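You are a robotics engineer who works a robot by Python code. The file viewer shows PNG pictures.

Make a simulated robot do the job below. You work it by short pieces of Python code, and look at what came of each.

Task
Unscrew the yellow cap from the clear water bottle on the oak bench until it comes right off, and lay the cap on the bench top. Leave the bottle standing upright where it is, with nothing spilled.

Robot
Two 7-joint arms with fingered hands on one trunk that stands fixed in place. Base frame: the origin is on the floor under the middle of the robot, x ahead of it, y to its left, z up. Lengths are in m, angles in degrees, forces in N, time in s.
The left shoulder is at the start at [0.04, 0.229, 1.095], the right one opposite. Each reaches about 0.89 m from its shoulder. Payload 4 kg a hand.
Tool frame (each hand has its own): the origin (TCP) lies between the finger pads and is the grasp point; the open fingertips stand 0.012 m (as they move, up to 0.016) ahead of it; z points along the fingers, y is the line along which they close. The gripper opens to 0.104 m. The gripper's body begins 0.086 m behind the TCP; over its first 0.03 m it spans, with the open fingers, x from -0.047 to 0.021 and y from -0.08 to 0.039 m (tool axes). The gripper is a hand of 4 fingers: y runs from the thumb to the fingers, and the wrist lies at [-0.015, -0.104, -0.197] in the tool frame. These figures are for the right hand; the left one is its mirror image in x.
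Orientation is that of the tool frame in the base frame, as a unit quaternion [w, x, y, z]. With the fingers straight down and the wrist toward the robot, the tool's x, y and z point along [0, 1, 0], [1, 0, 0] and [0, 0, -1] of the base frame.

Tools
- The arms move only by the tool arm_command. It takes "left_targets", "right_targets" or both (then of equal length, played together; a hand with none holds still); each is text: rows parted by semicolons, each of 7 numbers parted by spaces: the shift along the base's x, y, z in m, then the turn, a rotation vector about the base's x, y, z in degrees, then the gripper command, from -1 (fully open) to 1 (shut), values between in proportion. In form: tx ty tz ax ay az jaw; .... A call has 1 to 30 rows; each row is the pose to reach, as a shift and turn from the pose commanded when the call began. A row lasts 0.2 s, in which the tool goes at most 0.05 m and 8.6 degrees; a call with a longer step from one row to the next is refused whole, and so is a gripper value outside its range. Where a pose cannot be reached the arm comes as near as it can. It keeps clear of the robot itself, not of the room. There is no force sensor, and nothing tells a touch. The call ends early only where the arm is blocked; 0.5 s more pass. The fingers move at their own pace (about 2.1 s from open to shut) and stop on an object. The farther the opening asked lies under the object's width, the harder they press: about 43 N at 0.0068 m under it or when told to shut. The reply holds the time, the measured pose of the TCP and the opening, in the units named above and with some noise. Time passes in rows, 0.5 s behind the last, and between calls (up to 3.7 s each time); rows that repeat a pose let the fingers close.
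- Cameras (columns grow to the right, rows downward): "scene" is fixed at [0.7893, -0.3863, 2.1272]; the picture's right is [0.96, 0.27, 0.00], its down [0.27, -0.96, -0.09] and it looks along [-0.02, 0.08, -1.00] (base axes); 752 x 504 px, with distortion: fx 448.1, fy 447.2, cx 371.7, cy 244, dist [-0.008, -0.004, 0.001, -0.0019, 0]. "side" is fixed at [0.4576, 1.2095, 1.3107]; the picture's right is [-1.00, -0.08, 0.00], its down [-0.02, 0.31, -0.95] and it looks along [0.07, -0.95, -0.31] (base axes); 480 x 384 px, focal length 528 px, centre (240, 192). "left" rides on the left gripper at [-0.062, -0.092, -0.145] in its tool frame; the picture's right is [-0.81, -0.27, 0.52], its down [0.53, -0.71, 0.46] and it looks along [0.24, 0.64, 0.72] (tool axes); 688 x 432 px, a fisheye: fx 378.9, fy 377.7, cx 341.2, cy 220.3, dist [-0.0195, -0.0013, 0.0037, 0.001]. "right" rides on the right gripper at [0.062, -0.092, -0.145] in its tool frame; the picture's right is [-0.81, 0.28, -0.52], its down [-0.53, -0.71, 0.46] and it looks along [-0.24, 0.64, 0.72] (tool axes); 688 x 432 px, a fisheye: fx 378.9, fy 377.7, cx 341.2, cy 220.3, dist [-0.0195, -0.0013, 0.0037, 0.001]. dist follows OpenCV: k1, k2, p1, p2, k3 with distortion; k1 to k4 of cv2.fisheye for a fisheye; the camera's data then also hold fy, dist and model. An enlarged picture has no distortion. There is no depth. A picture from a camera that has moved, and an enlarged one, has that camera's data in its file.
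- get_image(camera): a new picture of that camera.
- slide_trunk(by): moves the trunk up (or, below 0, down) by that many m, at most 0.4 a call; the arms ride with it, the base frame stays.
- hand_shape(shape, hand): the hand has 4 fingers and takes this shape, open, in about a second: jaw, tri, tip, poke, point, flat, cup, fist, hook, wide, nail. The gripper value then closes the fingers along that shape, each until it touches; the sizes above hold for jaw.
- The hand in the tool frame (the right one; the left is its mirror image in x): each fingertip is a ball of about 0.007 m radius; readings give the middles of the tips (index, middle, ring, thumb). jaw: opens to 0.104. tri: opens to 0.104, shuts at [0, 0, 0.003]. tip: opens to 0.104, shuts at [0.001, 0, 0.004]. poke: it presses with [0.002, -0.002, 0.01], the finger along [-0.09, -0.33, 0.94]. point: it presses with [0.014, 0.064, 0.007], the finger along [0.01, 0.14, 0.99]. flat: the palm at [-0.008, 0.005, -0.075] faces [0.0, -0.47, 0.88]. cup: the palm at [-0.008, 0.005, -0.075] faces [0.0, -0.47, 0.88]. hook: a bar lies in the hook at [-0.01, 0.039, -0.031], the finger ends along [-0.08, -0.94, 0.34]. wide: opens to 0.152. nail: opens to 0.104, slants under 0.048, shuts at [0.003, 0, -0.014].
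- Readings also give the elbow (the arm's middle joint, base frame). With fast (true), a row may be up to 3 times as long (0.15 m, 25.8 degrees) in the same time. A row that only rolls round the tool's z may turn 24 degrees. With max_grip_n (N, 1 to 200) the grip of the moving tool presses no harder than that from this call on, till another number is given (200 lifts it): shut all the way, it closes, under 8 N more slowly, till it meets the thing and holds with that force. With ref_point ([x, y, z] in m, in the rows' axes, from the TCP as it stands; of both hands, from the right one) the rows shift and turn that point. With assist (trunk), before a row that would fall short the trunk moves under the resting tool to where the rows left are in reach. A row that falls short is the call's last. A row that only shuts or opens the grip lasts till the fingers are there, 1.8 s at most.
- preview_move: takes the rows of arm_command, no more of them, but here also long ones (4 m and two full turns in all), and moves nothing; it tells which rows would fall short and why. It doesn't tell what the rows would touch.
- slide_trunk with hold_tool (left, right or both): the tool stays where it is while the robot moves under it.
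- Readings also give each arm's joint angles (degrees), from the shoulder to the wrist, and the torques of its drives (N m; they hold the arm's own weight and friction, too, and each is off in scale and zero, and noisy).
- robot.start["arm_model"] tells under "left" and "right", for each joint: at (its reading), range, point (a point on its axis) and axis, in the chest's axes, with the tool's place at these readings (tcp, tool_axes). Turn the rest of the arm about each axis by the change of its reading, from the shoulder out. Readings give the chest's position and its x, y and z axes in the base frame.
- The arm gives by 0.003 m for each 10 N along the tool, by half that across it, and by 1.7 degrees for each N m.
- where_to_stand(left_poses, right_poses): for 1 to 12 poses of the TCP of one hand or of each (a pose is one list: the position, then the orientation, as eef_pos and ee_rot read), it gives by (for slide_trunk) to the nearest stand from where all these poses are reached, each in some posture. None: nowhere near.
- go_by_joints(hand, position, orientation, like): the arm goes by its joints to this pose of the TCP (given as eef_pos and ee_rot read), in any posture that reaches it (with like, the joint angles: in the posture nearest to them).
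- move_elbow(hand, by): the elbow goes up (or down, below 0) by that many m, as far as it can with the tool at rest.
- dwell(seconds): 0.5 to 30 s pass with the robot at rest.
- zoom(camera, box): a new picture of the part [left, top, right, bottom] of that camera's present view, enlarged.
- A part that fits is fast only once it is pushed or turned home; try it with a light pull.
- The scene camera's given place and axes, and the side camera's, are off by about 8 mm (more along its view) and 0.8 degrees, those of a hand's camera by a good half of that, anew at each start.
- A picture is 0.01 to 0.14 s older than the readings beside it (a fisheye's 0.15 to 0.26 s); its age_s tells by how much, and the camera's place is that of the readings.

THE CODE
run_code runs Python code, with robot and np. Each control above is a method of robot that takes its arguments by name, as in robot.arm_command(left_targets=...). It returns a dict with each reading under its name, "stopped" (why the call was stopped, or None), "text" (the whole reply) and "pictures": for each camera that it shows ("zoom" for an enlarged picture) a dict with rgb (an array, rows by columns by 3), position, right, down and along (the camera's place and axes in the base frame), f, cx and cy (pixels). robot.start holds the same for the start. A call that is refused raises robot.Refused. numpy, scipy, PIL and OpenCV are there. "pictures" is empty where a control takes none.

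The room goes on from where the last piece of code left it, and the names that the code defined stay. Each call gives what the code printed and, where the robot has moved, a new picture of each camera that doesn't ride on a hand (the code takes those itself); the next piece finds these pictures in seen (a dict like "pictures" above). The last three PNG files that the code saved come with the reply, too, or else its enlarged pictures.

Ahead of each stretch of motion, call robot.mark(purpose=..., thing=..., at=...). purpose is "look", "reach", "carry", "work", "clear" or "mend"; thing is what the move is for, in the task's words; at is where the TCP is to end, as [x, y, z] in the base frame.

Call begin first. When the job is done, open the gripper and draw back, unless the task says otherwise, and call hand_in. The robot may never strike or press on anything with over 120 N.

Request:
begin()

```text
The code runs in /workdir/runs/start0.
t: 0.0
left_eef_pos: [0.6277, -0.016, 1.0809]
left_ee_rot: [0.0, 0.707, 0.707, 0.0]
left_grip_width: 0.1035
left_shape: jaw
left_fingertips: [[-0.006, 0.0585, 0.0036], [0.0122, 0.0592, 0.0044], [0.0281, 0.0597, 0.0002], [-0.0002, -0.0585, 0.0023]]
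left_joint angles: [94.9, 8.0, -63.0, 77.3, 52.8, -100.8, 57.6]
left_joint torques: [30.19, -0.66, 5.77, -0.66, -0.63, 0.35, -0.02]
left_elbow: [0.3813, 0.2477, 1.1369]
right_eef_pos: [0.3356, -0.3806, 1.176]
right_ee_rot: [0.0, 0.708, 0.706, -0.002]
right_grip_width: 0.1032
right_shape: jaw
right_fingertips: [[0.0058, 0.0584, 0.0035], [-0.0113, 0.0587, 0.0037], [-0.0273, 0.0591, -0.0007], [-0.0004, -0.0593, 0.002]]
right_joint angles: [93.9, 79.1, -30.1, 122.8, 99.6, -115.6, 42.6]
right_joint torques: [8.2, -1.31, 3.83, -3.15, -0.26, 0.75, 0.12]
right_elbow: [0.1217, -0.5649, 1.1251]
trunk travel left (down, up): [-0.3, 0.207]
chest position: [0.0141, -0.0006, 1.0938]
chest axes: [[0.9999, -0.0002, -0.0135], [0.0002, 1.0, 0.0], [0.0135, 0.0, 0.9999]]
at 0 s; pictures: scene, side
```

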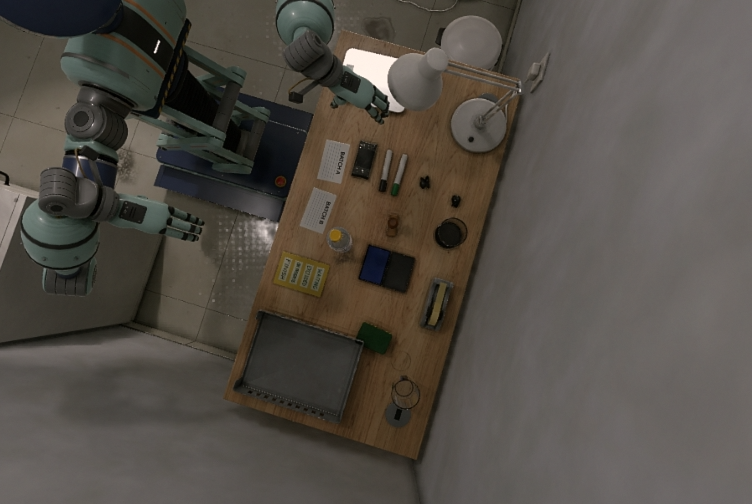

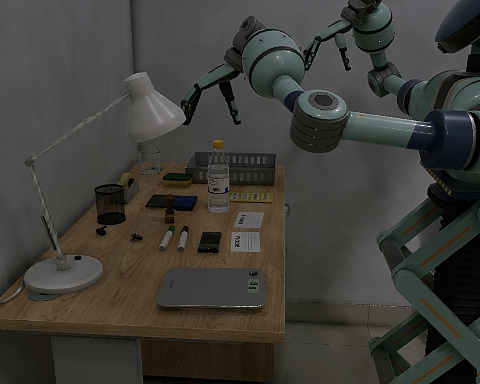

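```python
import json
print(robot.start.keys())
print(robot.start['arm_model'])
for k,v in robot.start['pictures'].items():
    print(k,{a:b for a,b in v.items() if a!='rgb'})
z1=robot.zoom(camera='scene',box=[290,200,390,280])
z2=robot.zoom(camera='side',box=[170,130,270,220])
z3=robot.zoom(camera='scene',box=[220,20,540,470])
for z in (z1,z2,z3):
    print({a:b for a,b in z['pictures']['zoom'].items() if a!='rgb'}, z['pictures']['zoom']['rgb'].shape)
print(z1['text'])
```

```text
dict_keys(['stopped', 'text', 't', 'left_eef_pos', 'left_ee_rot', 'left_grip_width', 'left_shape', 'left_fingertips', 'left_joint angles', 'left_joint torques', 'left_elbow', 'right_eef_pos', 'right_ee_rot', 'right_grip_width', 'right_shape', 'right_fingertips', 'right_joint angles', 'right_joint torques', 'right_elbow', 'trunk travel left (down, up)', 'chest position', 'chest axes', 'pictures', 'arm_model'])
{'left': {'at': [94.93, 8.03, -63.03, 77.25, 52.8, -100.85, 57.63], 'range': [[-66.0, 170.0], [-23.0, 147.0], [-147.0, 147.0], [2.0, 144.0], [-164.0, 164.0], [-115.0, 115.0], [-172.0, 172.0]], 'point': [[0.0252, 0.158, 0.0007], [0.0252, 0.2289, 0.0007], [0.127, 0.2434, 0.0109], [0.367, 0.2502, 0.0487], [0.4254, 0.1765, 0.0964], [0.4886, -0.0015, 0.1981], [0.5229, -0.0015, 0.1551]], 'axis': [[0.0, -1.0, 0.0], [-0.0994, 0.0, 0.995], [-0.9853, -0.1397, -0.0985], [0.1517, -0.4492, -0.8805], [-0.2942, 0.8299, -0.474], [-0.66, -0.5352, -0.5273], [-0.6236, -0.0013, 0.7818]], 'slides': [False, False, False, False, False, False, False], 'tcp': [0.5984, -0.0162, 0.0038], 'tool_axes': [[-0.0006, 1.0, 0.0011], [0.9996, 0.0006, 0.0275], [0.0275, 0.0011, -0.9996]]}, 'right': {'at': [93.9, 79.12, -30.15, 122.78, 99.62, -115.6, 42.56], 'range': [[-66.0, 170.0], [-23.0, 147.0], [-147.0, 147.0], [2.0, 144.0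], [-164.0, 164.0], [-115.0, 115.0], [-172.0, 172.0]], 'point': [[0.0252, -0.1579, 0.0007], [0.0252, -0.2289, 0.0007], [0.0446, -0.3304, 0.0023], [0.1028, -0.5643, 0.0335], [0.14, -0.5261, 0.1244], [0.1941, -0.395, 0.2853], [0.2283, -0.3951, 0.2423]], 'axis': [[0.0, -1.0, 0.0], [0.0816, 0.0, -0.9967], [0.1882, -0.982, 0.0154], [-0.8873, -0.1633, 0.4313], [0.2521, 0.6115, 0.7501], [0.529, -0.7361, 0.4223], [0.6218, -0.0023, -0.7831]], 'slides': [False, False, False, False, False, False, False], 'tcp': [0.3035, -0.3805, 0.0908], 'tool_axes': [[0.0008, 1.0, -0.0023], [0.9997, -0.0008, 0.0253], [0.0253, -0.0024, -0.9997]]}}
scene {'position': array([ 0.7893, -0.3863,  2.1272]), 'right': array([0.9617, 0.2741, 0.    ]), 'down': array([ 0.273 , -0.958 , -0.0873]), 'along': array([-0.0239,  0.084 , -0.9962]), 'f': 448.1, 'cx': 371.7, 'cy': 244.0, 'fy': 447.2, 'dist': array([-0.008 , -0.004 ,  0.001 , -0.0019,  0.    ]), 'model': 'radial', 'age_s': 0.065}
right {'position': array([ 0.2463, -0.3175,  1.3189]), 'right': array([ 0.274 , -0.8098,  0.5189]), 'down': array([-0.7145, -0.5325, -0.4537]), 'along': array([ 0.6438, -0.2464, -0.7245]), 'f': 378.9, 'cx': 341.2, 'cy': 220.3, 'fy': 377.7, 'dist': array([-0.0195, -0.0013,  0.0037,  0.001 ]), 'model': 'fisheye', 'age_s': 0.223}
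left {'position': array([ 0.5354, -0.0789,  1.2258]), 'right': array([-0.275 , -0.81  , -0.5181]), 'down': array([-0.714 ,  0.5328, -0.4542]), 'along': array([ 0.6439,  0.245 , -0.7248]), 'f': 378.9, 'cx': 341.2, 'cy': 220.3, 'fy': 377.7, 'dist': array([-0.0195, -0.0013,  0.0037,  0.001 ]), 'model': 'fisheye', 'age_s': 0.171}
side {'position': array([0.4576, 1.2095, 1.3107]), 'right': array([-0.997 , -0.0779,  0.    ]), 'down': array([-0.024 ,  0.3073, -0.9513]), 'along': array([ 0.0741, -0.9484, -0.3082]), 'f': 527.5, 'cx': 240.0, 'cy': 192.0, 'age_s': 0.071}
{'position': array([ 0.7893, -0.3863,  2.1272]), 'right': array([0.9617, 0.2741, 0.    ]), 'down': array([ 0.273 , -0.958 , -0.0873]), 'along': array([-0.0239,  0.084 , -0.9962]), 'f': 2814.3, 'cx': 575.0, 'cy': 276.9, 'age_s': 0.065} (503, 752, 3)
{'position': array([0.4576, 1.2095, 1.3107]), 'right': array([-0.997 , -0.0779,  0.    ]), 'down': array([-0.024 ,  0.3073, -0.9513]), 'along': array([ 0.0741, -0.9484, -0.3082]), 'f': 2250.7, 'cx': 325.3, 'cy': 264.5, 'age_s': 0.071} (384, 480, 3)
{'position': array([ 0.7893, -0.3863,  2.1272]), 'right': array([0.9617, 0.2741, 0.    ]), 'down': array([ 0.273 , -0.958 , -0.0873]), 'along': array([-0.0239,  0.084 , -0.9962]), 'f': 497.7, 'cx': 365.9, 'cy': 251.0, 'age_s': 0.065} (503, 752, 3)
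6.28 times; it has an f, cx and cy of its own
at 0 s; pictures: 002_zoom.png, 003_zoom.png, 004_zoom.png
```

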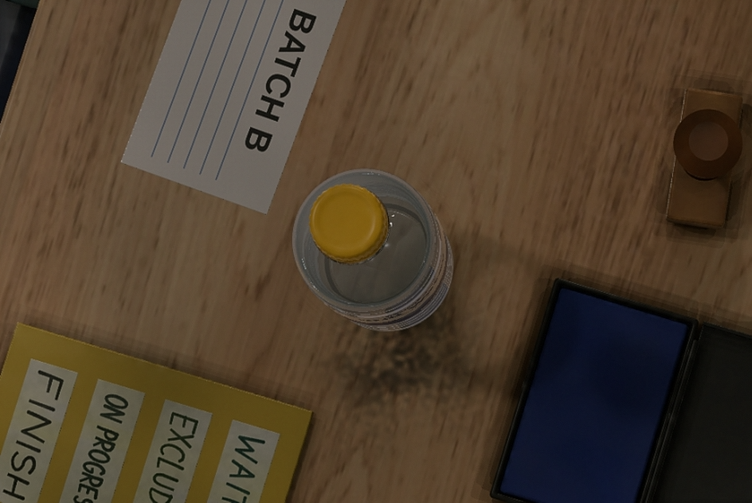

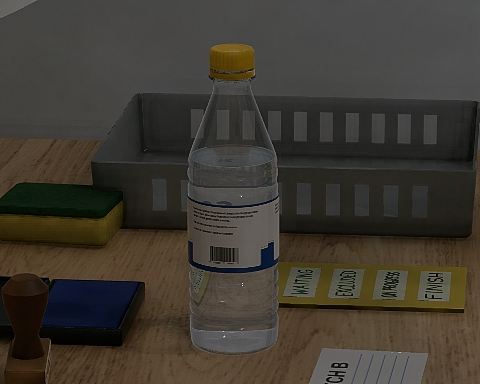

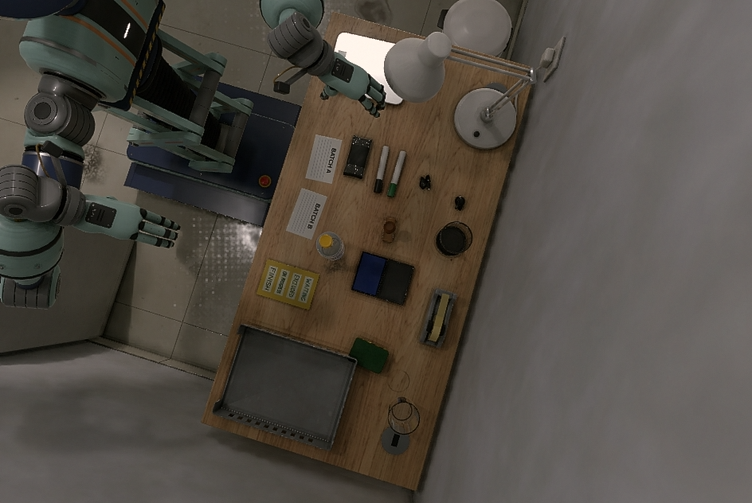

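```python
import cv2
from PIL import Image
from scipy.spatial.transform import Rotation as Rot
def ray(p,u,v):
    if p.get('model')=='fisheye':
        K=np.array([[p['f'],0,p['cx']],[0,p['fy'],p['cy']],[0,0,1]])
        x,y=cv2.fisheye.undistortPoints(np.array([[[u,v]]],float),K,np.array(p['dist'],float))[0,0]
    elif p.get('model')=='radial':
        K=np.array([[p['f'],0,p['cx']],[0,p['fy'],p['cy']],[0,0,1]])
        x,y=cv2.undistortPoints(np.array([[[u,v]]],float),K,np.array(p['dist'],float))[0,0]
    else:
        x=(u-p['cx'])/p['f'];y=(v-p['cy'])/p['f']
    d=x*np.array(p['right'])+y*np.array(p['down'])+np.array(p['along'])
    return np.array(p['position']),d/np.linalg.norm(d)
def proj(p,X):
    X=np.atleast_2d(X)-np.array(p['position'])
    c=np.stack([X@np.array(p['right']),X@np.array(p['down']),X@np.array(p['along'])],1)
    if p.get('model')=='fisheye':
        K=np.array([[p['f'],0,p['cx']],[0,p['fy'],p['cy']],[0,0,1]])
        return cv2.fisheye.projectPoints(c[None],np.zeros(3),np.zeros(3),K,np.array(p['dist'],float))[0][0]
    if p.get('model')=='radial':
        K=np.array([[p['f'],0,p['cx']],[0,p['fy'],p['cy']],[0,0,1]])
        return cv2.projectPoints(c,np.zeros(3),np.zeros(3),K,np.array(p['dist'],float))[0][:,0]
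    return np.stack([c[:,0]/c[:,2]*p['f']+p['cx'],c[:,1]/c[:,2]*p['f']+p['cy']],1)
def tri(rays):
    A=np.zeros((3,3));b=np.zeros(3)
    for o,d in rays:
        M=np.eye(3)-np.outer(d,d);A+=M;b+=M@o
    X=np.linalg.solve(A,b)
    return X,[np.linalg.norm(np.cross(X-o,d)) for o,d in rays]
def onz(r,z):
    o,d=r;return o+d*(z-o[2])/d[2]
Z1=z1['pictures']['zoom'];Z2=z2['pictures']['zoom'];Z3=z3['pictures']['zoom']
print('cap top',tri([ray(Z1,347,222),ray(Z2,232,48)]))
print('bottom',tri([ray(Z1,398,275),ray(Z2,234,338)]))
S=robot.start['pictures']
print('card corner',tri([ray(Z1,16,323),ray(Z2,466,308)]))
print('paper corner',tri([ray(Z1,121,161),ray(Z2,428,353)]))
print('paper corner2',tri([ray(Z1,267,213),ray(Z2,322,348)]))
for c in ('left','right'):
    Image.fromarray(S[c]['rgb']).save(c+'.png')
    print(c,proj(S[c],[0.68,-0.39,0.9]))
z4=robot.zoom(camera='side',box=[190,130,250,190])
```

```text
cap top (array([ 0.65226066, -0.29474095,  0.97466325]), [np.float64(0.012930501286293368), np.float64(0.012930501286293417)])
bottom (array([ 0.65719209, -0.29626287,  0.76237279]), [np.float64(0.01635902313681189), np.float64(0.016359023136811937)])
card corner (array([ 0.48879723, -0.36835817,  0.76379473]), [np.float64(0.012658975307312064), np.float64(0.012658975307311998)])
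paper corner (array([ 0.51416999, -0.27827784,  0.76082027]), [np.float64(0.013017032842412176), np.float64(0.013017032842412478)])
paper corner2 (array([ 0.58991254, -0.28373294,  0.76095713]), [np.float64(0.013375291189585303), np.float64(0.013375291189585456)])
left [[698.79366547 107.08118465]]
right [[316.27414699 169.62556986]]
at 0 s; pictures: left.png, right.png
```

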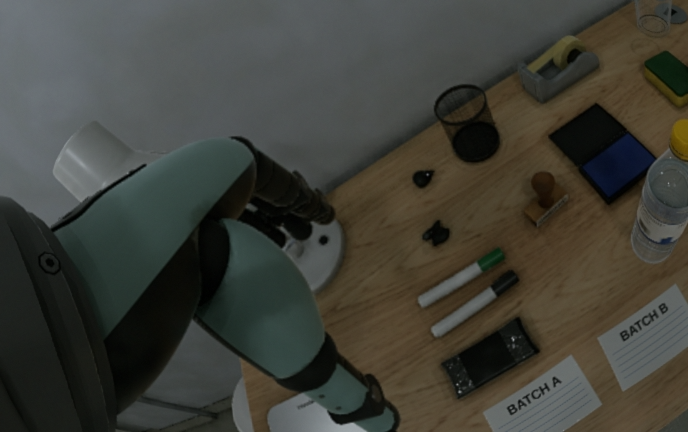

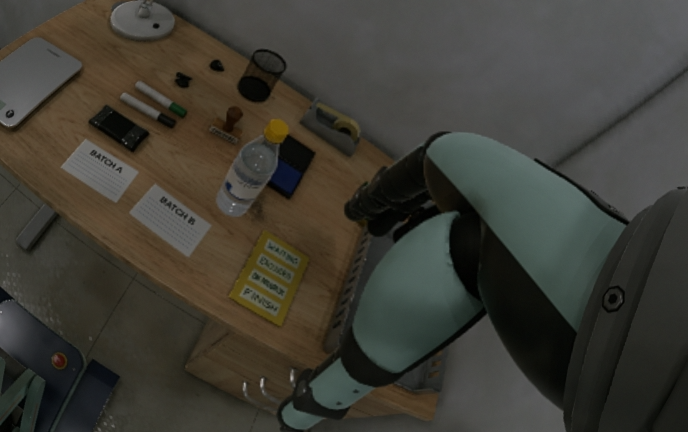

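```python
zr=robot.zoom(camera='right',box=[200,105,320,225])['pictures']['zoom']
zl=robot.zoom(camera='left',box=[560,105,688,270])['pictures']['zoom']
zr2=robot.zoom(camera='right',box=[50,100,330,335])['pictures']['zoom']
for z in (zr,zl,zr2): print({a:b for a,b in z.items() if a!='rgb'}, z['rgb'].shape)
```

```text
{'position': array([ 0.2463, -0.3175,  1.3189]), 'right': array([ 0.274 , -0.8098,  0.5189]), 'down': array([-0.7145, -0.5325, -0.4537]), 'along': array([ 0.6438, -0.2464, -0.7245]), 'f': 1961.7, 'cx': 797.4, 'cy': 657.6, 'age_s': 0.223} (688, 688, 3)
{'position': array([ 0.5354, -0.0789,  1.2258]), 'right': array([-0.275 , -0.81  , -0.5181]), 'down': array([-0.714 ,  0.5328, -0.4542]), 'along': array([ 0.6439,  0.245 , -0.7248]), 'f': 909.6, 'cx': -599.6, 'cy': 470.1, 'age_s': 0.171} (688, 688, 3)
{'position': array([ 0.2463, -0.3175,  1.3189]), 'right': array([ 0.274 , -0.8098,  0.5189]), 'down': array([-0.7145, -0.5325, -0.4537]), 'along': array([ 0.6438, -0.2464, -0.7245]), 'f': 683.2, 'cx': 708.0, 'cy': 351.3, 'age_s': 0.223} (688, 688, 3)
at 0 s; pictures: 006_zoom.png, 007_zoom.png, 008_zoom.png
```

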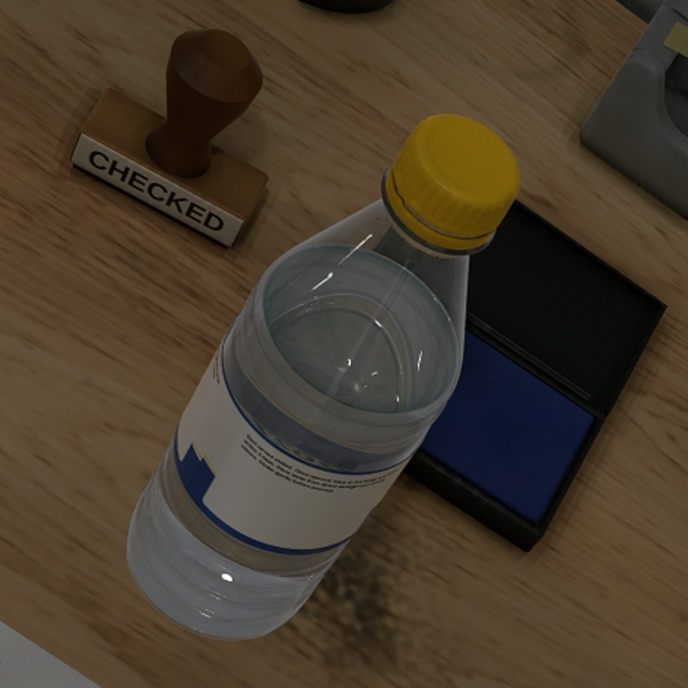

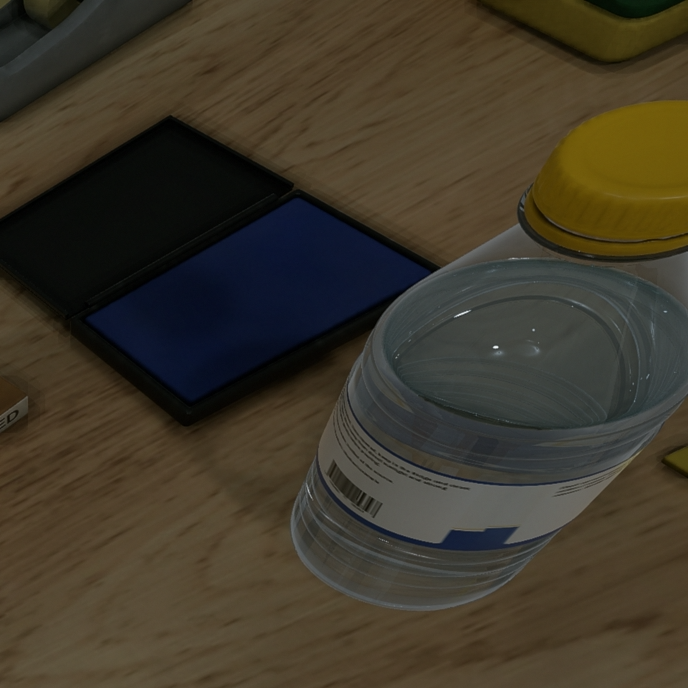

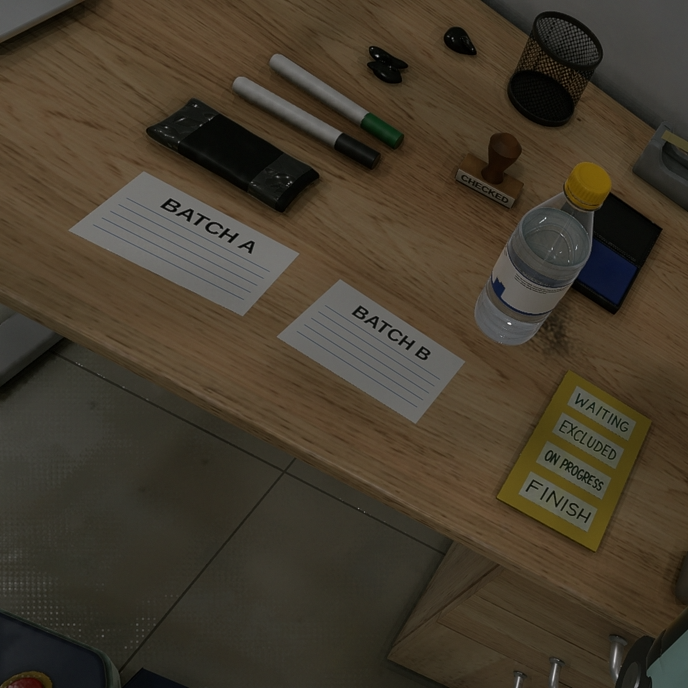

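```python
zl2=robot.zoom(camera='left',box=[470,270,688,432])['pictures']['zoom']
zs2=robot.zoom(camera='scene',box=[265,130,425,305])['pictures']['zoom']
zd2=robot.zoom(camera='side',box=[135,130,295,258])['pictures']['zoom']
```

```text
at 0 s; pictures: 009_zoom.png, 010_zoom.png, 011_zoom.png
```

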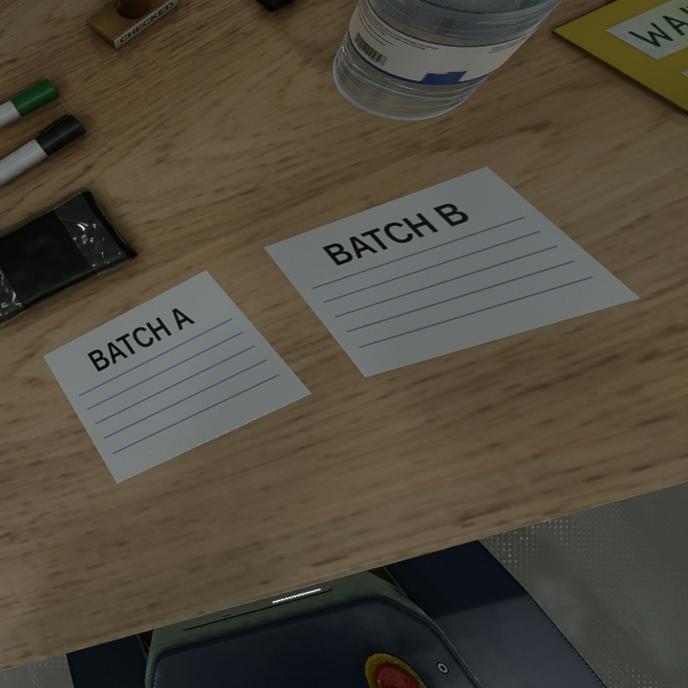

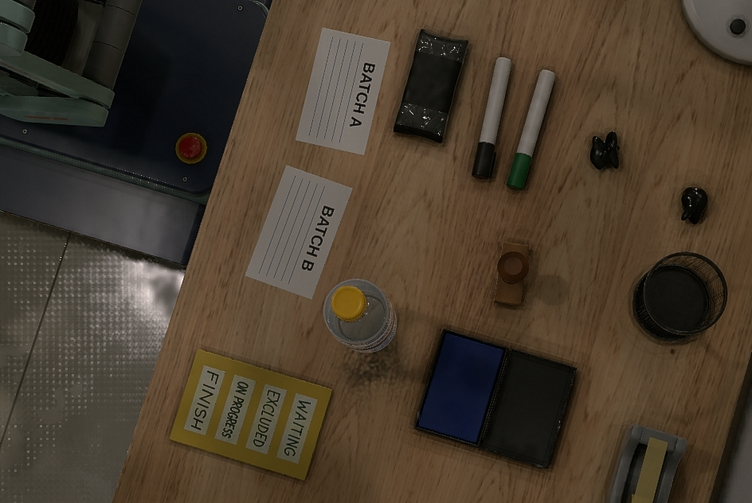

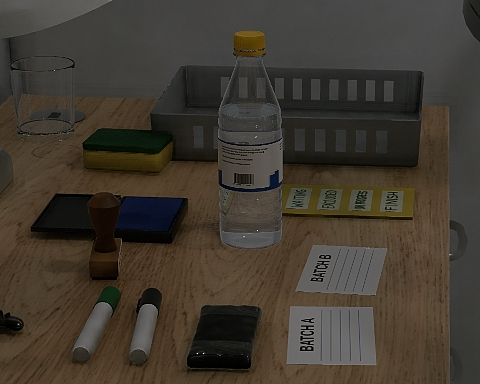

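```python
from scipy.optimize import least_squares
# corners: A/B top-left, top-right, bottom-right, bottom-left (text upright)
obs={
'A_tl':[('right',zr2,143,171),('left',zl2,44,357),('scene',zs2,390,42),('side',zd2,287,364)],
'A_tr':[('right',zr2,299,253),('left',zl2,207,270),('scene',zs2,364,154),('side',zd2,290,306.5)],
'A_br':[('right',zr2,243,316),('left',zl2,311,394),('scene',zs2,296,139),('side',zd2,373,307)],
'A_bl':[('right',zr2,69,231),('left',zl2,118,483),('scene',zs2,322,27),('side',zd2,376,365)],
'B_tl':[('right',zr2,339,279),('left',zl2,264,247),('scene',zs2,352,188),('side',zd2,295,291)],
'B_tr':[('right',zr2,465,362),('left',zl2,487,166),('scene',zs2,311,298),('side',zd2,313,245)],
'B_br':[('right',zr2,416,423),('left',zl2,640,298),('scene',zs2,245,275),('side',zd2,387,248)],
'B_bl':[('right',zr2,277,336),('left',zl2,366,377),('scene',zs2,287,165),('side',zd2,376,295)],
'Y1':[('right',zr2,568,371),('left',zl2,553,31),('scene',zs2,333,389)],
'Y2':[('right',zr2,497,497),('scene',zs2,199,349),('side',zd2,414,216)],
'Y3':[('right',zr2,596,550),('scene',zs2,170,439),('side',zd2,415,188)],
'cap':[('right',zr,463,158),('scene',Z1,346,221),('side',Z2,232,48),('left',zl,668,150)],
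'stamp':[('right',zr,215,55),('scene',Z1,708,142),('side',zd2,104,196)],
}
cams=['right','left','scene','side']
def adj(p,c):
    q=dict(p);R=Rot.from_rotvec(c[3:]).as_matrix()
    q['position']=np.array(p['position'])+c[:3]
    for k in('right','down','along'):q[k]=R@np.array(p[k])
    return q
names=list(obs)
X0=np.array([tri([ray(p,u,v) for c,p,u,v in obs[n]])[0] for n in names])
def res(x):
    C=x[:24].reshape(4,6);X=x[24:].reshape(-1,3);r=[]
    for i,n in enumerate(names):
        for c,p,u,v in obs[n]:
            s=1.0 if n not in('cap','stamp') else 3
            if n=='cap' and c=='left': s=10
            r+=list((proj(adj(p,C[cams.index(c)]),X[i])[0]-[u,v])/s)
    for j in range(4):
        k=0.55 if j<2 else 1
        r+=list(C[j,:3]/(0.005*k))+list(C[j,3:]/np.radians(0.5*k))
    r+=list((X[:8,2]-X[:8,2].mean())/0.0003)
    return np.array(r)
s=least_squares(res,np.r_[np.zeros(24),X0.ravel()])
C=s.x[:24].reshape(4,6);X=s.x[24:].reshape(-1,3)
np.set_printoptions(precision=4,suppress=True,linewidth=150)
print(C[:,:3],np.degrees(C[:,3:]));
for n,x in zip(names,X):print(n,x)
print(s.cost,np.round(s.fun,1))
cov=np.linalg.inv(s.jac.T@s.jac);print(np.sqrt(np.diag(cov))[24:].reshape(-1,3)[-2])
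```

```text
[[-0.0029 -0.0003  0.0036]
 [ 0.0041 -0.0016  0.0005]
 [-0.0053  0.0017 -0.0094]
 [ 0.0014  0.0049 -0.004 ]] [[ 0.0581  0.0382  0.1269]
 [-0.2719 -0.261  -0.1279]
 [-0.5412  0.5754  0.7706]
 [ 0.3032  0.1428  0.1594]]
A_tl [ 0.5804 -0.0016  0.7445]
A_tr [ 0.5895 -0.129   0.7444]
A_br [ 0.5135 -0.134   0.7444]
A_bl [ 0.5048 -0.0071  0.7444]
B_tl [ 0.5884 -0.1673  0.7444]
B_tr [ 0.5816 -0.2948  0.7443]
B_br [ 0.5056 -0.2908  0.7444]
B_bl [ 0.5123 -0.1636  0.7444]
Y1 [ 0.6323 -0.3819  0.7432]
Y2 [ 0.4816 -0.3814  0.7473]
Y3 [ 0.4821 -0.4815  0.7463]
cap [ 0.646  -0.3028  0.9615]
stamp [ 0.7786 -0.2088  0.8164]
18.699296716335553 [-0.2  0.6 -0.  -0.1 -0.3  0.1 -0.5  0.7  0.1  0.3 -0.7  0.3 -0.3  0.7  0.1 -0.1 -0.7 -0.3  0.2 -0.4 -0.5  0.4 -0.1  0.1 -0.4  0.  -0.1 -0.2  0.2
  0.8  0.3  0.2  0.6 -0.3  0.1  0.5  0.4 -0.2  0.1 -0.1 -0.2 -1.3  0.4  0.2  0.6  0.2  0.4 -0.7 -0.4 -0.3  0.3 -0.5  0.5 -0.3  0.8 -0.1 -0.1  0.6
 -0.2 -0.2 -0.6 -0.1 -0.4 -0.  -0.1 -0.3  0.   0.1 -0.1  0.4  0.4 -0.  -0.6 -0.5 -0.5  0.3  0.3  0.7  0.7 -0.6 -0.  -0.2  0.3  0.3  0.1 -0.5 -0.
 -0.5 -0.3  0.3  0.7 -0.1 -0.5 -0.8 -0.5  1.  -1.1 -0.1  1.3  0.2  0.1  0.5  1.5 -0.6  0.2 -1.  -0.9 -0.5 -1.1  0.3 -1.9 -1.1  1.2  1.5  0.3  1.
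 -0.8  0.6  0.3  0.3  0.3  0.1 -0.   0.1 -0.1 -0.4 -0.2  0.1]
[0.0025 0.0024 0.0027]
at 0 s; pictures: none, as the robot has not moved
```

```python
Z4=z4['pictures']['zoom']
z5=robot.zoom(camera='side',box=[178,135,258,217])['pictures']['zoom']
def bright(p,name,scale=2,g=0.6):
    im=(255*(p['rgb']/255.)**g).astype(np.uint8)
    im=cv2.resize(im,None,fx=scale,fy=scale,interpolation=cv2.INTER_CUBIC)
    Image.fromarray(im).save(name)
bright(Z4,'cap_side.png');bright(z5,'bottle_side.png')
AM=robot.start['arm_model']
def fk(hand,q,chest=None,full=False):
    m=AM[hand];R=np.eye(3);t=np.zeros(3);pts=[]
    for i in range(7):
        p=np.array(m['point'][i]);a=np.array(m['axis'][i]);a=a/np.linalg.norm(a)
        Ri=Rot.from_rotvec(a*np.radians(q[i]-m['at'][i])).as_matrix()
        pts.append(R@p+t)
        t=R@(p-Ri@p)+t;R=R@Ri
    P=R@np.array(m['tcp'])+t;T=R@np.array(m['tool_axes']).T
    cp,cR=chest if chest else (np.array(robot.start['chest position']),np.array(robot.start['chest axes']).T)
    if full: return cp+cR@P,cR@T,cp+np.array(pts)@cR.T
    return cp+cR@P,cR@T
for h in('left','right'):
    P,T,pts=fk(h,robot.start[h+'_joint angles'],full=True)
    print(P,robot.start[h+'_eef_pos']);print(T);print(pts)
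    print(np.linalg.norm(pts[3]-pts[1]),np.linalg.norm(pts[5]-pts[3]))
print(Z4['f'],z5['f'])
```

```text
[ 0.6122 -0.0176  1.0895] [0.6277, -0.016, 1.0809]
[[ 0.0018  0.9999  0.0144]
 [ 1.     -0.0018  0.0005]
 [ 0.0005  0.0144 -0.9999]]
[[ 0.0393  0.1574  1.0942]
 [ 0.0394  0.2283  1.0942]
 [ 0.1413  0.2427  1.1029]
 [ 0.3818  0.2494  1.1374]
 [ 0.4407  0.1756  1.1843]
 [ 0.505  -0.0025  1.2852]
 [ 0.5388 -0.0026  1.2418]]
0.3458075012725125 0.316952605011937
[ 0.3187 -0.381   1.1807] [0.3356, -0.3806, 1.176]
[[ 0.0013  0.9999  0.0129]
 [ 1.     -0.0013 -0.0022]
 [-0.0021  0.0129 -0.9999]]
[[ 0.0393 -0.1585  1.0942]
 [ 0.0393 -0.2295  1.0942]
 [ 0.0587 -0.331   1.0955]
 [ 0.1173 -0.5649  1.1259]
 [ 0.1557 -0.5267  1.2163]
 [ 0.2117 -0.3955  1.3765]
 [ 0.2454 -0.3956  1.3331]]
0.3458187138005953 0.31686018892608453
3376.1 2470.3
at 0 s; pictures: cap_side.png, bottle_side.png
```

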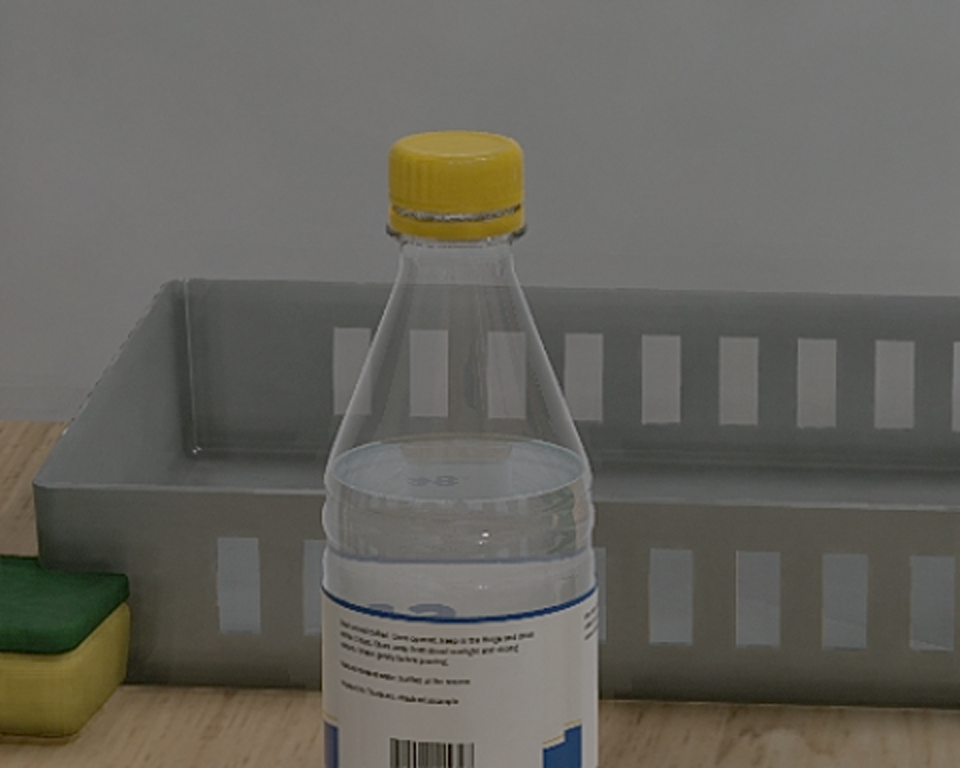

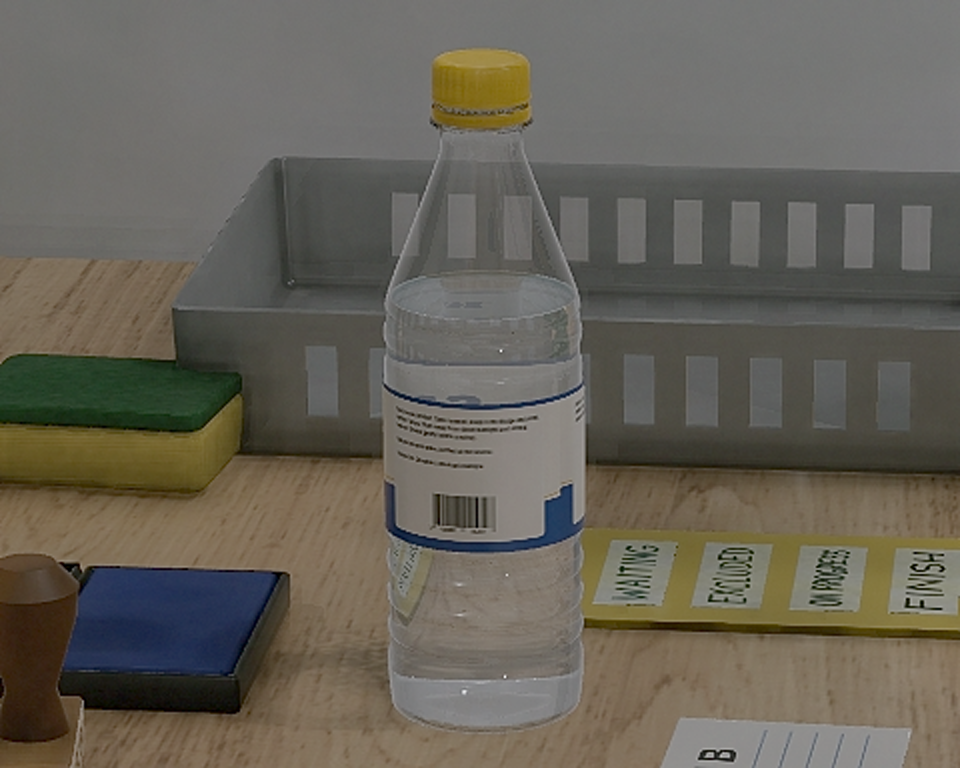

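```python
def Rq(q): return Rot.from_quat([q[1],q[2],q[3],q[0]])
def tips(r,h): return np.array(r[h+'_eef_pos'])+Rq(r[h+'_ee_rot']).apply(np.array(r[h+'_fingertips']))
def overlay(p,cam,pts,name,scale=1.5,g=0.6,col=(255,0,0)):
    q=adj(p,C[cams.index(cam)]) if cam in('scene','side') else p
    im=(255*(p['rgb']/255.)**g).astype(np.uint8)
    im=cv2.resize(im,None,fx=scale,fy=scale,interpolation=cv2.INTER_CUBIC)
    for u,v in proj(q,np.array(pts)):
        if abs(u)<5000 and abs(v)<5000: cv2.circle(im,(int((u+.5)*scale),int((v+.5)*scale)),2,col,-1)
    Image.fromarray(im).save(name)
T=np.r_[tips(robot.start,'left'),tips(robot.start,'right')]
overlay(robot.zoom(camera='scene',box=[130,185,230,255])['pictures']['zoom'],'scene',T,'a.png')
overlay(robot.zoom(camera='scene',box=[325,70,410,135])['pictures']['zoom'],'scene',T,'b.png')
overlay(robot.zoom(camera='side',box=[170,10,370,140])['pictures']['zoom'],'side',T,'c.png',2)
```

```text
at 0 s; pictures: a.png, b.png, c.png
```

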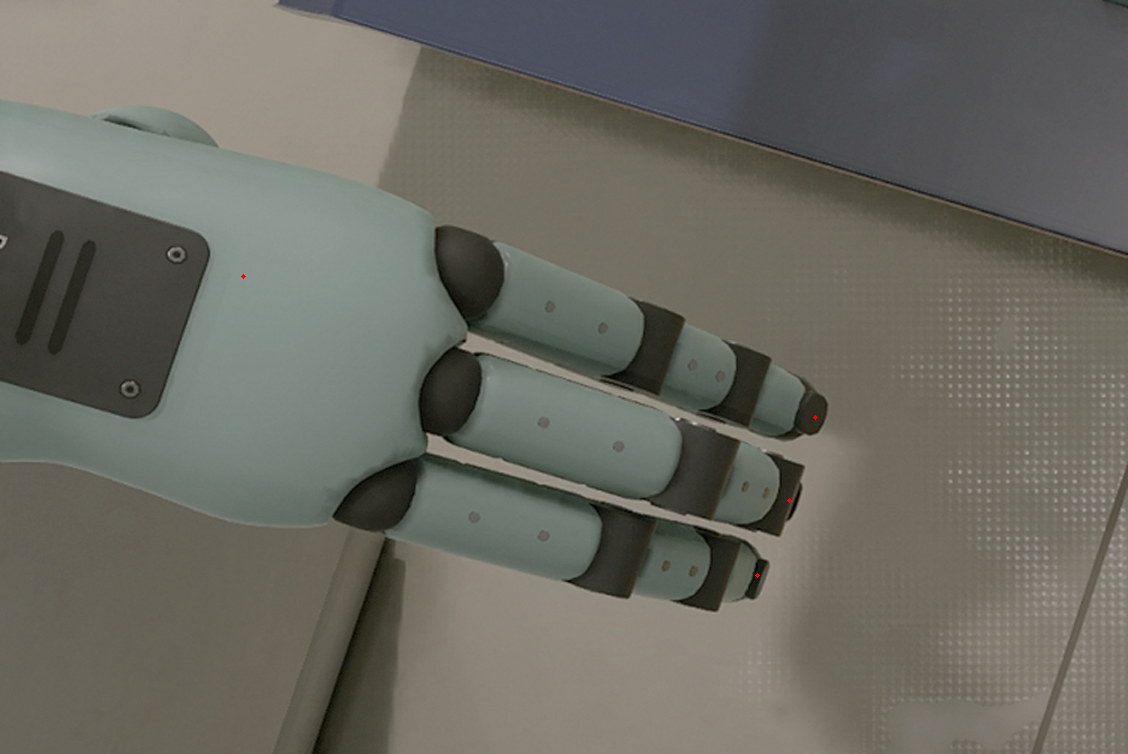

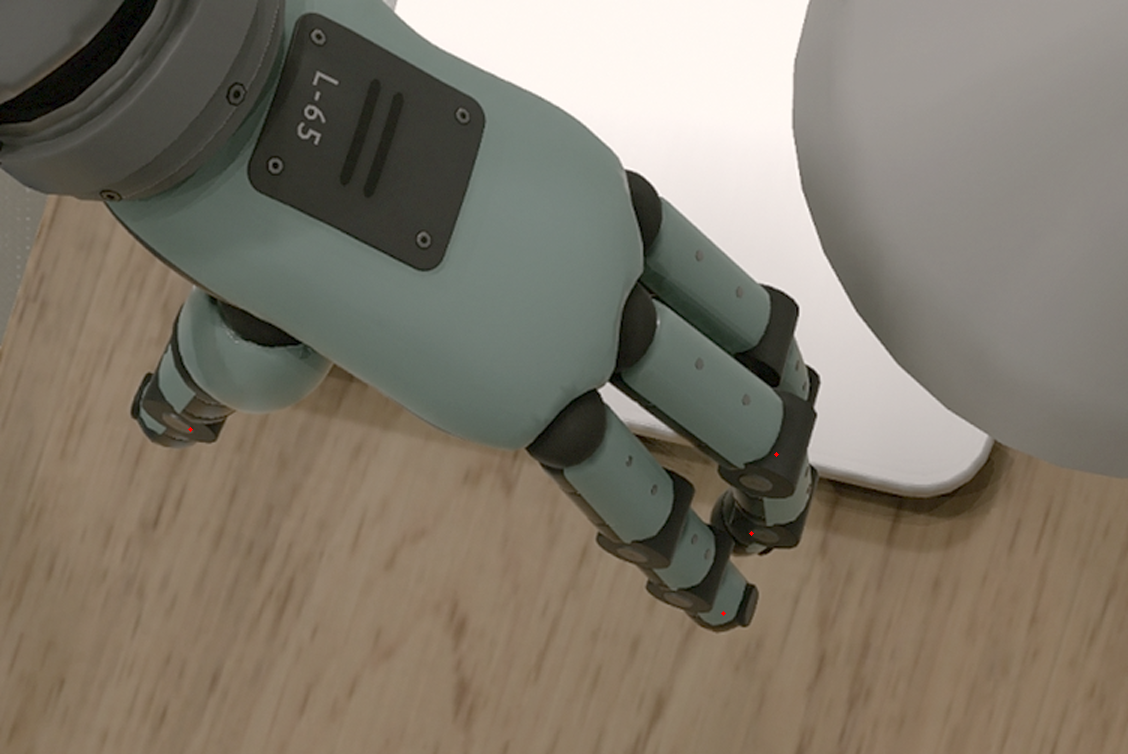

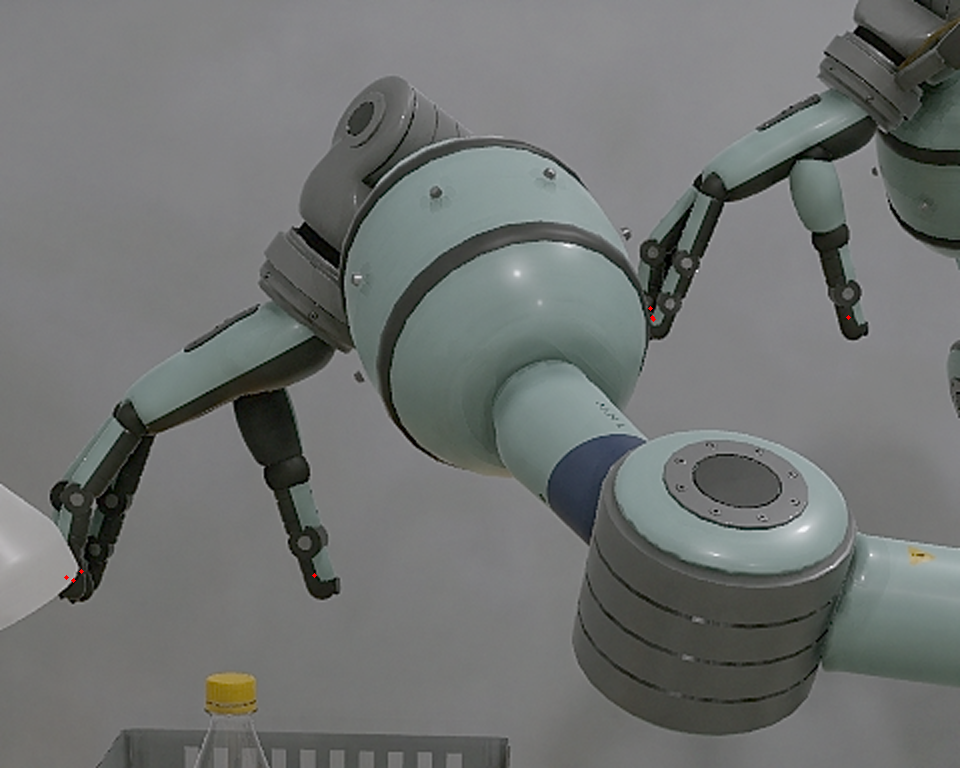

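```python
B=np.array([0.646,-0.303]);ZT=0.7445;ZC=0.9615
def Rdown(psi):
    return Rot.from_euler('z',psi,degrees=True).as_matrix()@np.array([[0,1,0],[1,0,0],[0,0,-1.]])
def Rside(a,pitch):
    a=np.radians(a);p=np.radians(pitch)
    z=np.array([np.cos(a)*np.cos(p),np.sin(a)*np.cos(p),-np.sin(p)]);y=np.array([-np.sin(a),np.cos(a),0])
    return np.stack([np.cross(y,z),y,z],1)
def quat(R):
    x,y,z,w=Rot.from_matrix(R).as_quat();return [w,x,y,z]
cp0=np.array(robot.start['chest position']);cR0=np.array(robot.start['chest axes']).T
OFF=np.array([0.016,0.001,-0.006])
def ik(h,P,R,q0,dz=0,reg=0.002):
    lo,hi=np.array(AM[h]['range']).T
    ch=(cp0+[0,0,dz]+OFF,cR0)
    def f(q):
        p,T=fk(h,q,ch)
        return np.r_[(p-P)*1000,np.degrees(Rot.from_matrix(T@R.T).as_rotvec())*3,reg*(q-q0)]
    s=least_squares(f,np.clip(q0,lo+1.1,hi-1.1),bounds=(lo+1,hi-1))
    return s.x,np.linalg.norm(s.fun[:6])
qR=np.array(robot.start['right_joint angles']);qL=np.array(robot.start['left_joint angles'])
np.set_printoptions(precision=3,suppress=True,linewidth=150)
for dz in(0,0.1):
    print('dz',dz)
    q0,e=ik('right',np.r_[B,0.958],Rdown(0),qR,dz)
    for sg in(-1,1):
        q=q0
        for psi in range(0,sg*200,sg*15):
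            q,e=ik('right',np.r_[B,0.958],Rdown(psi),q,dz)
            print(psi,np.round(q),round(e,1))
            if e>3:break
for dz in(0,0.1):
  for a in(-40,-55,-70):
    for pit in(10,25):
        q,e=ik('left',np.r_[B,0.845],Rside(a,pit),np.array([60,0,-30,50,0,0,0.]),dz)
        print(dz,a,pit,np.round(q),round(e,1),fk('left',q,(cp0+[0,0,dz]+OFF,cR0),True)[2][[3,5]].ravel())
```

```text
dz 0
0 [ 74.  50. -56.  93.  58. -82.  35.] 0.0
-15 [ 75.  47. -57.  94.  51. -90.  51.] 0.0
-30 [ 76.  44. -58.  93.  45. -99.  65.] 0.0
-45 [  78.   40.  -60.   90.   40. -108.   77.] 0.0
-60 [  81.   36.  -65.   84.   41. -114.   90.] 0.0
-75 [  93.   34.  -83.   77.   55. -114.  108.] 0.0
-90 [ 100.   29.  -96.   68.   67. -114.  121.] 0.0
-105 [ 104.   24. -107.   58.   80. -114.  132.] 0.0
-120 [ 106.   17. -119.   44.   95. -114.  139.] 0.0
-135 [ 106.    6. -146.   26.  123. -114.  139.] 0.4
-150 [ 107.    8. -146.   28.  129. -114.  154.] 14.6
0 [ 74.  50. -56.  93.  58. -82.  35.] 0.0
15 [ 73.  51. -53.  90.  67. -78.  17.] 0.0
30 [ 73.  50. -51.  84.  77. -77.  -2.] 0.0
45 [ 73.  47. -49.  77.  85. -80. -22.] 0.0
60 [ 75.  44. -48.  68.  92. -86. -40.] 0.0
75 [ 78.  39. -48.  57.  95. -94. -58.] 0.0
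90 [  82.   33.  -50.   44.   96. -103.  -76.] 0.0
105 [  89.   24.  -53.   23.   94. -112.  -98.] 0.0
120 [  97.   19.  -98.   11.  128. -114. -120.] 9.9
dz 0.1
0 [ 64.  51. -57.  94.  52. -72.  38.] 0.0
-15 [ 64.  48. -58.  95.  44. -81.  54.] 0.0
-30 [ 65.  44. -59.  94.  38. -91.  68.] 0.0
-45 [  66.   40.  -59.   91.   34. -100.   80.] 0.0
-60 [  67.   35.  -59.   85.   31. -109.   91.] 0.0
-75 [  72.   32.  -66.   78.   36. -114.  105.] 0.0
-90 [  82.   30.  -81.   69.   51. -114.  122.] 0.0
-105 [  87.   25.  -91.   59.   63. -114.  134.] 0.0
-120 [  91.   20. -100.   46.   75. -114.  143.] 0.0
-135 [  92.   12. -111.   28.   89. -114.  147.] 0.0
-150 [  91.    4. -140.   11.  122. -114.  150.] 7.4
0 [ 64.  51. -57.  94.  52. -72.  38.] 0.0
15 [ 63.  52. -56.  90.  63. -67.  18.] 0.0
30 [ 63.  51. -54.  85.  74. -65.  -4.] 0.0
45 [ 63.  49. -52.  78.  84. -69. -25.] 0.0
60 [ 65.  45. -50.  69.  92. -76. -45.] 0.0
75 [ 69.  40. -50.  58.  96. -85. -63.] 0.0
90 [ 73.  34. -52.  45.  97. -95. -81.] 0.0
105 [  79.   26.  -55.   27.   95. -104. -102.] 0.0
120 [  85.   18.  -61.   11.   92. -110. -123.] 8.0
0 -40 10 [ 54. -22. -79.  52. -31. -63. 171.] 26.0 [ 0.308  0.073  0.911  0.429 -0.218  0.877]
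0 -40 25 [ 66. -22. -90.  53.  -5. -69. 165.] 24.9 [ 0.336  0.072  0.962  0.437 -0.225  0.917]
0 -55 10 [ 48. -22. -68.  50. -43. -47. 167.] 0.0 [ 0.293  0.074  0.891  0.448 -0.202  0.865]
0 -55 25 [ 56. -22. -72.  52. -18. -56. 147.] 0.0 [ 0.315  0.073  0.922  0.454 -0.211  0.915]
0 -70 10 [ 39. -22. -45.  55. -35. -22. 133.] 0.0 [ 0.267  0.08   0.859  0.481 -0.154  0.865]
0 -70 25 [ 44. -22. -48.  58. -16. -39. 111.] 0.0 [ 0.286  0.079  0.878  0.485 -0.165  0.915]
0.1 -40 10 [ 51. -22. -90.  41. 147.  55.   7.] 43.2 [ 0.295  0.072  0.994  0.426 -0.196  0.888]
0.1 -40 25 [ 55. -22. -90.  44. -16. -58. 170.] 39.8 [ 0.309  0.072  1.013  0.435 -0.205  0.926]
0.1 -55 10 [ 52. -22. -90.  36. 140.  43.  11.] 18.0 [ 0.296  0.072  0.996  0.447 -0.18   0.877]
0.1 -55 25 [ 56. -22. -90.  40. -17. -47. 167.] 13.3 [ 0.311  0.072  1.016  0.454 -0.193  0.919]
0.1 -70 10 [ 53. -22. -90.  28. 122.  27.  28.] 2.5 [ 0.301  0.072  1.002  0.48  -0.152  0.867]
0.1 -70 25 [ 47. -22. -62.  38. -29. -26. 142.] 0.0 [ 0.291  0.075  0.987  0.485 -0.165  0.915]
at 0 s; pictures: none, as the robot has not moved
```

```python
cmd={h:[np.array(robot.start[h+'_eef_pos']),Rdown(0),-1.0] for h in('left','right')}
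def jw(w): return float(np.clip(1-2*w/0.104,-1,1))
def rows(h,poses):
    P0,R0,_=cmd[h];out=[]
    for P,R,j in poses:
        rv=np.degrees(Rot.from_matrix(R@R0.T).as_rotvec())
        out.append(' '.join('%.5f'%v for v in(*(P-P0),*rv,j)))
    return '; '.join(out)
def ease(n,ramp=0.25):
    t=(np.arange(n)+.5)/n;v=np.minimum(1,np.minimum(t,1-t)/ramp);s=np.cumsum(v);return s/s[-1]
def path(a,b,n,via=None,ramp=0.25):
    (P0,R0,j0),(P1,R1,j1)=a,b
    rv=Rot.from_matrix(R1@R0.T).as_rotvec();out=[]
    for s in ease(n,ramp):
        P=P0+(P1-P0)*s if via is None else (1-s)**2*P0+2*s*(1-s)*np.array(via)+s*s*P1
        out.append([P,Rot.from_rotvec(rv*s).as_matrix()@R0,j0+(j1-j0)*s])
    return out
def steps(h,poses):
    pr=cmd[h];m=[0,0]
    for p in poses:
        m=[max(m[0],np.linalg.norm(p[0]-pr[0])),max(m[1],np.degrees(Rot.from_matrix(p[1]@pr[1].T).magnitude()))];pr=p
    return m
def go(left=None,right=None,preview=False,**kw):
    a={}
    if left:a['left_targets']=rows('left',left)
    if right:a['right_targets']=rows('right',right)
    if preview: return robot.preview_move(**a)
    r=robot.arm_command(**a,**kw)
    if left:cmd['left']=list(left[-1])
    if right:cmd['right']=list(right[-1])
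    global last;last=r
    return r
RL=Rside(-78,20);GL=np.r_[B,0.845]
preL=[GL-0.085*RL[:,2],RL,-1]
preR=[np.r_[B,1.015],Rdown(-105),jw(0.06)]
n=17
pl=path(cmd['left'],preL,n,via=preL[0]-0.12*RL[:,2]+[0,0,0.02]);pr=path(cmd['right'],preR,n,via=[0.60,-0.32,1.13])
print(steps('left',pl),steps('right',pr))
print(go(pl,pr,preview=True)['text'])
print(go(left=pl+path(preL,[GL+0.008*RL[:,2],RL,-1],5),preview=True)['text'])
tr=[[np.r_[B,0.958],Rdown(p),0] for p in range(-105,96,20)]
print(go(right=pr+tr,preview=True)['text'])
```

```text
[np.float64(0.025851231092440714), np.float64(5.553717292663066)] [np.float64(0.03715485904801551), np.float64(8.225806451612911)]
every row is in reach
left fingertips at the last pose, as now bent (base frame): [[0.685, -0.217, 0.88], [0.685, -0.212, 0.863], [0.684, -0.202, 0.849], [0.57, -0.239, 0.874]]
right fingertips at the last pose, as now bent (base frame): [[0.635, -0.36, 1.012], [0.618, -0.357, 1.011], [0.602, -0.352, 1.015], [0.66, -0.246, 1.013]]
every row is in reach
left fingertips at the last pose, as now bent (base frame): [[0.704, -0.303, 0.848], [0.703, -0.298, 0.831], [0.702, -0.288, 0.817], [0.589, -0.324, 0.843]]
every row is in reach
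right fingertips at the last pose, as now bent (base frame): [[0.633, -0.246, 0.955], [0.65, -0.243, 0.954], [0.667, -0.242, 0.958], [0.649, -0.362, 0.956]]
at 0 s; pictures: scene, side
```

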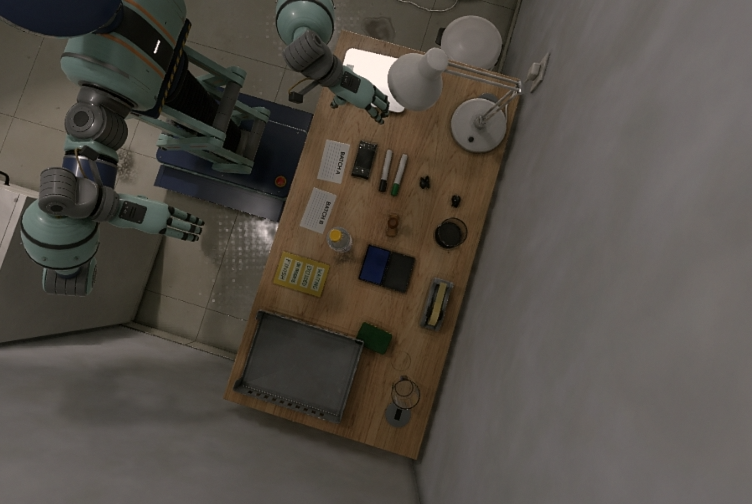

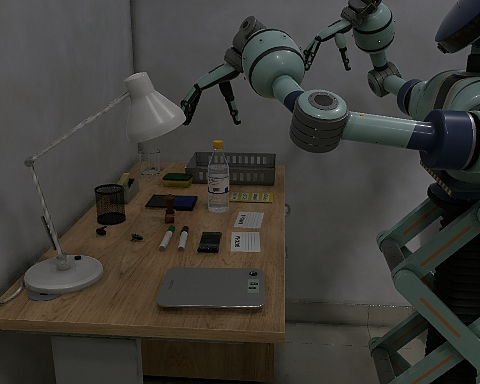

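```python
robot.mark(purpose='reach',thing='clear water bottle (left hand) and its yellow cap (right hand)',at=[0.646,-0.303,0.958])
r=robot.hand_shape(shape='tri',hand='right');print(r['right_fingertips'],r['right_eef_pos'])
r=go(pl,pr);print(r['text'])
hl=robot.get_image(camera='left')['pictures']['left'];hr=robot.get_image(camera='right')['pictures']['right']
def circ(c,rad,z,n=16): return [[c[0]+rad*np.cos(t),c[1]+rad*np.sin(t),z] for t in np.linspace(0,2*np.pi,n,endpoint=False)]
mod=circ(B,0.0155,ZC-0.002)+circ(B,0.032,0.851)+circ(B,0.032,ZT+0.005)
overlay(hl,'left',mod+list(tips(r,'left')),'a.png');overlay(hr,'right',mod+list(tips(r,'right')),'b.png')
```

```text
[[0.0082, 0.0579, 0.0024], [-0.0092, 0.0592, 0.0042], [-0.0251, -0.0063, -0.0495], [-0.0004, -0.0593, 0.002]] [0.3358, -0.381, 1.1748]
t: 5.5
left_eef_pos: [0.6292, -0.2251, 0.875]
left_ee_rot: [0.444, 0.516, 0.638, -0.361]
left_grip_width: 0.1038
left_shape: jaw
left_fingertips: [[-0.006, 0.0585, 0.0036], [0.0122, 0.0592, 0.0044], [0.0281, 0.0597, 0.0002], [-0.0002, -0.0585, 0.0023]]
left_joint angles: [47.4, -0.6, -58.1, 80.0, 5.0, -37.8, 112.3]
left_joint torques: [25.59, -6.48, 4.09, 5.47, -0.49, 1.13, 0.05]
left_elbow: [0.3048, 0.1996, 0.8706]
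right_eef_pos: [0.6445, -0.3023, 1.0141]
right_ee_rot: [0.0, 0.991, -0.131, -0.001]
right_grip_width: 0.0602
right_shape: tri
right_fingertips: [[0.0079, 0.0374, 0.0033], [-0.0087, 0.0375, 0.0041], [-0.0252, -0.0078, -0.0551], [-0.001, -0.0379, 0.0035]]
right_joint angles: [109.4, 22.0, -107.3, 54.3, 81.5, -117.2, 127.6]
right_joint torques: [26.06, -1.15, 5.33, -2.31, -0.28, -0.72, 0.19]
right_elbow: [0.3517, -0.3335, 1.196]
left joints allow a turn about the tool's z of: [90.0, -110.0]
right joints allow a turn about the tool's z of: [10.0, -200.0]
trunk travel left (down, up): [-0.3, 0.207]
chest position: [0.0143, -0.0006, 1.0939]
chest axes: [[0.9999, -0.0001, -0.0137], [0.0001, 1.0, 0.0], [0.0137, 0.0, 0.9999]]
at 6 s; pictures: scene, side, a.png, b.png
```

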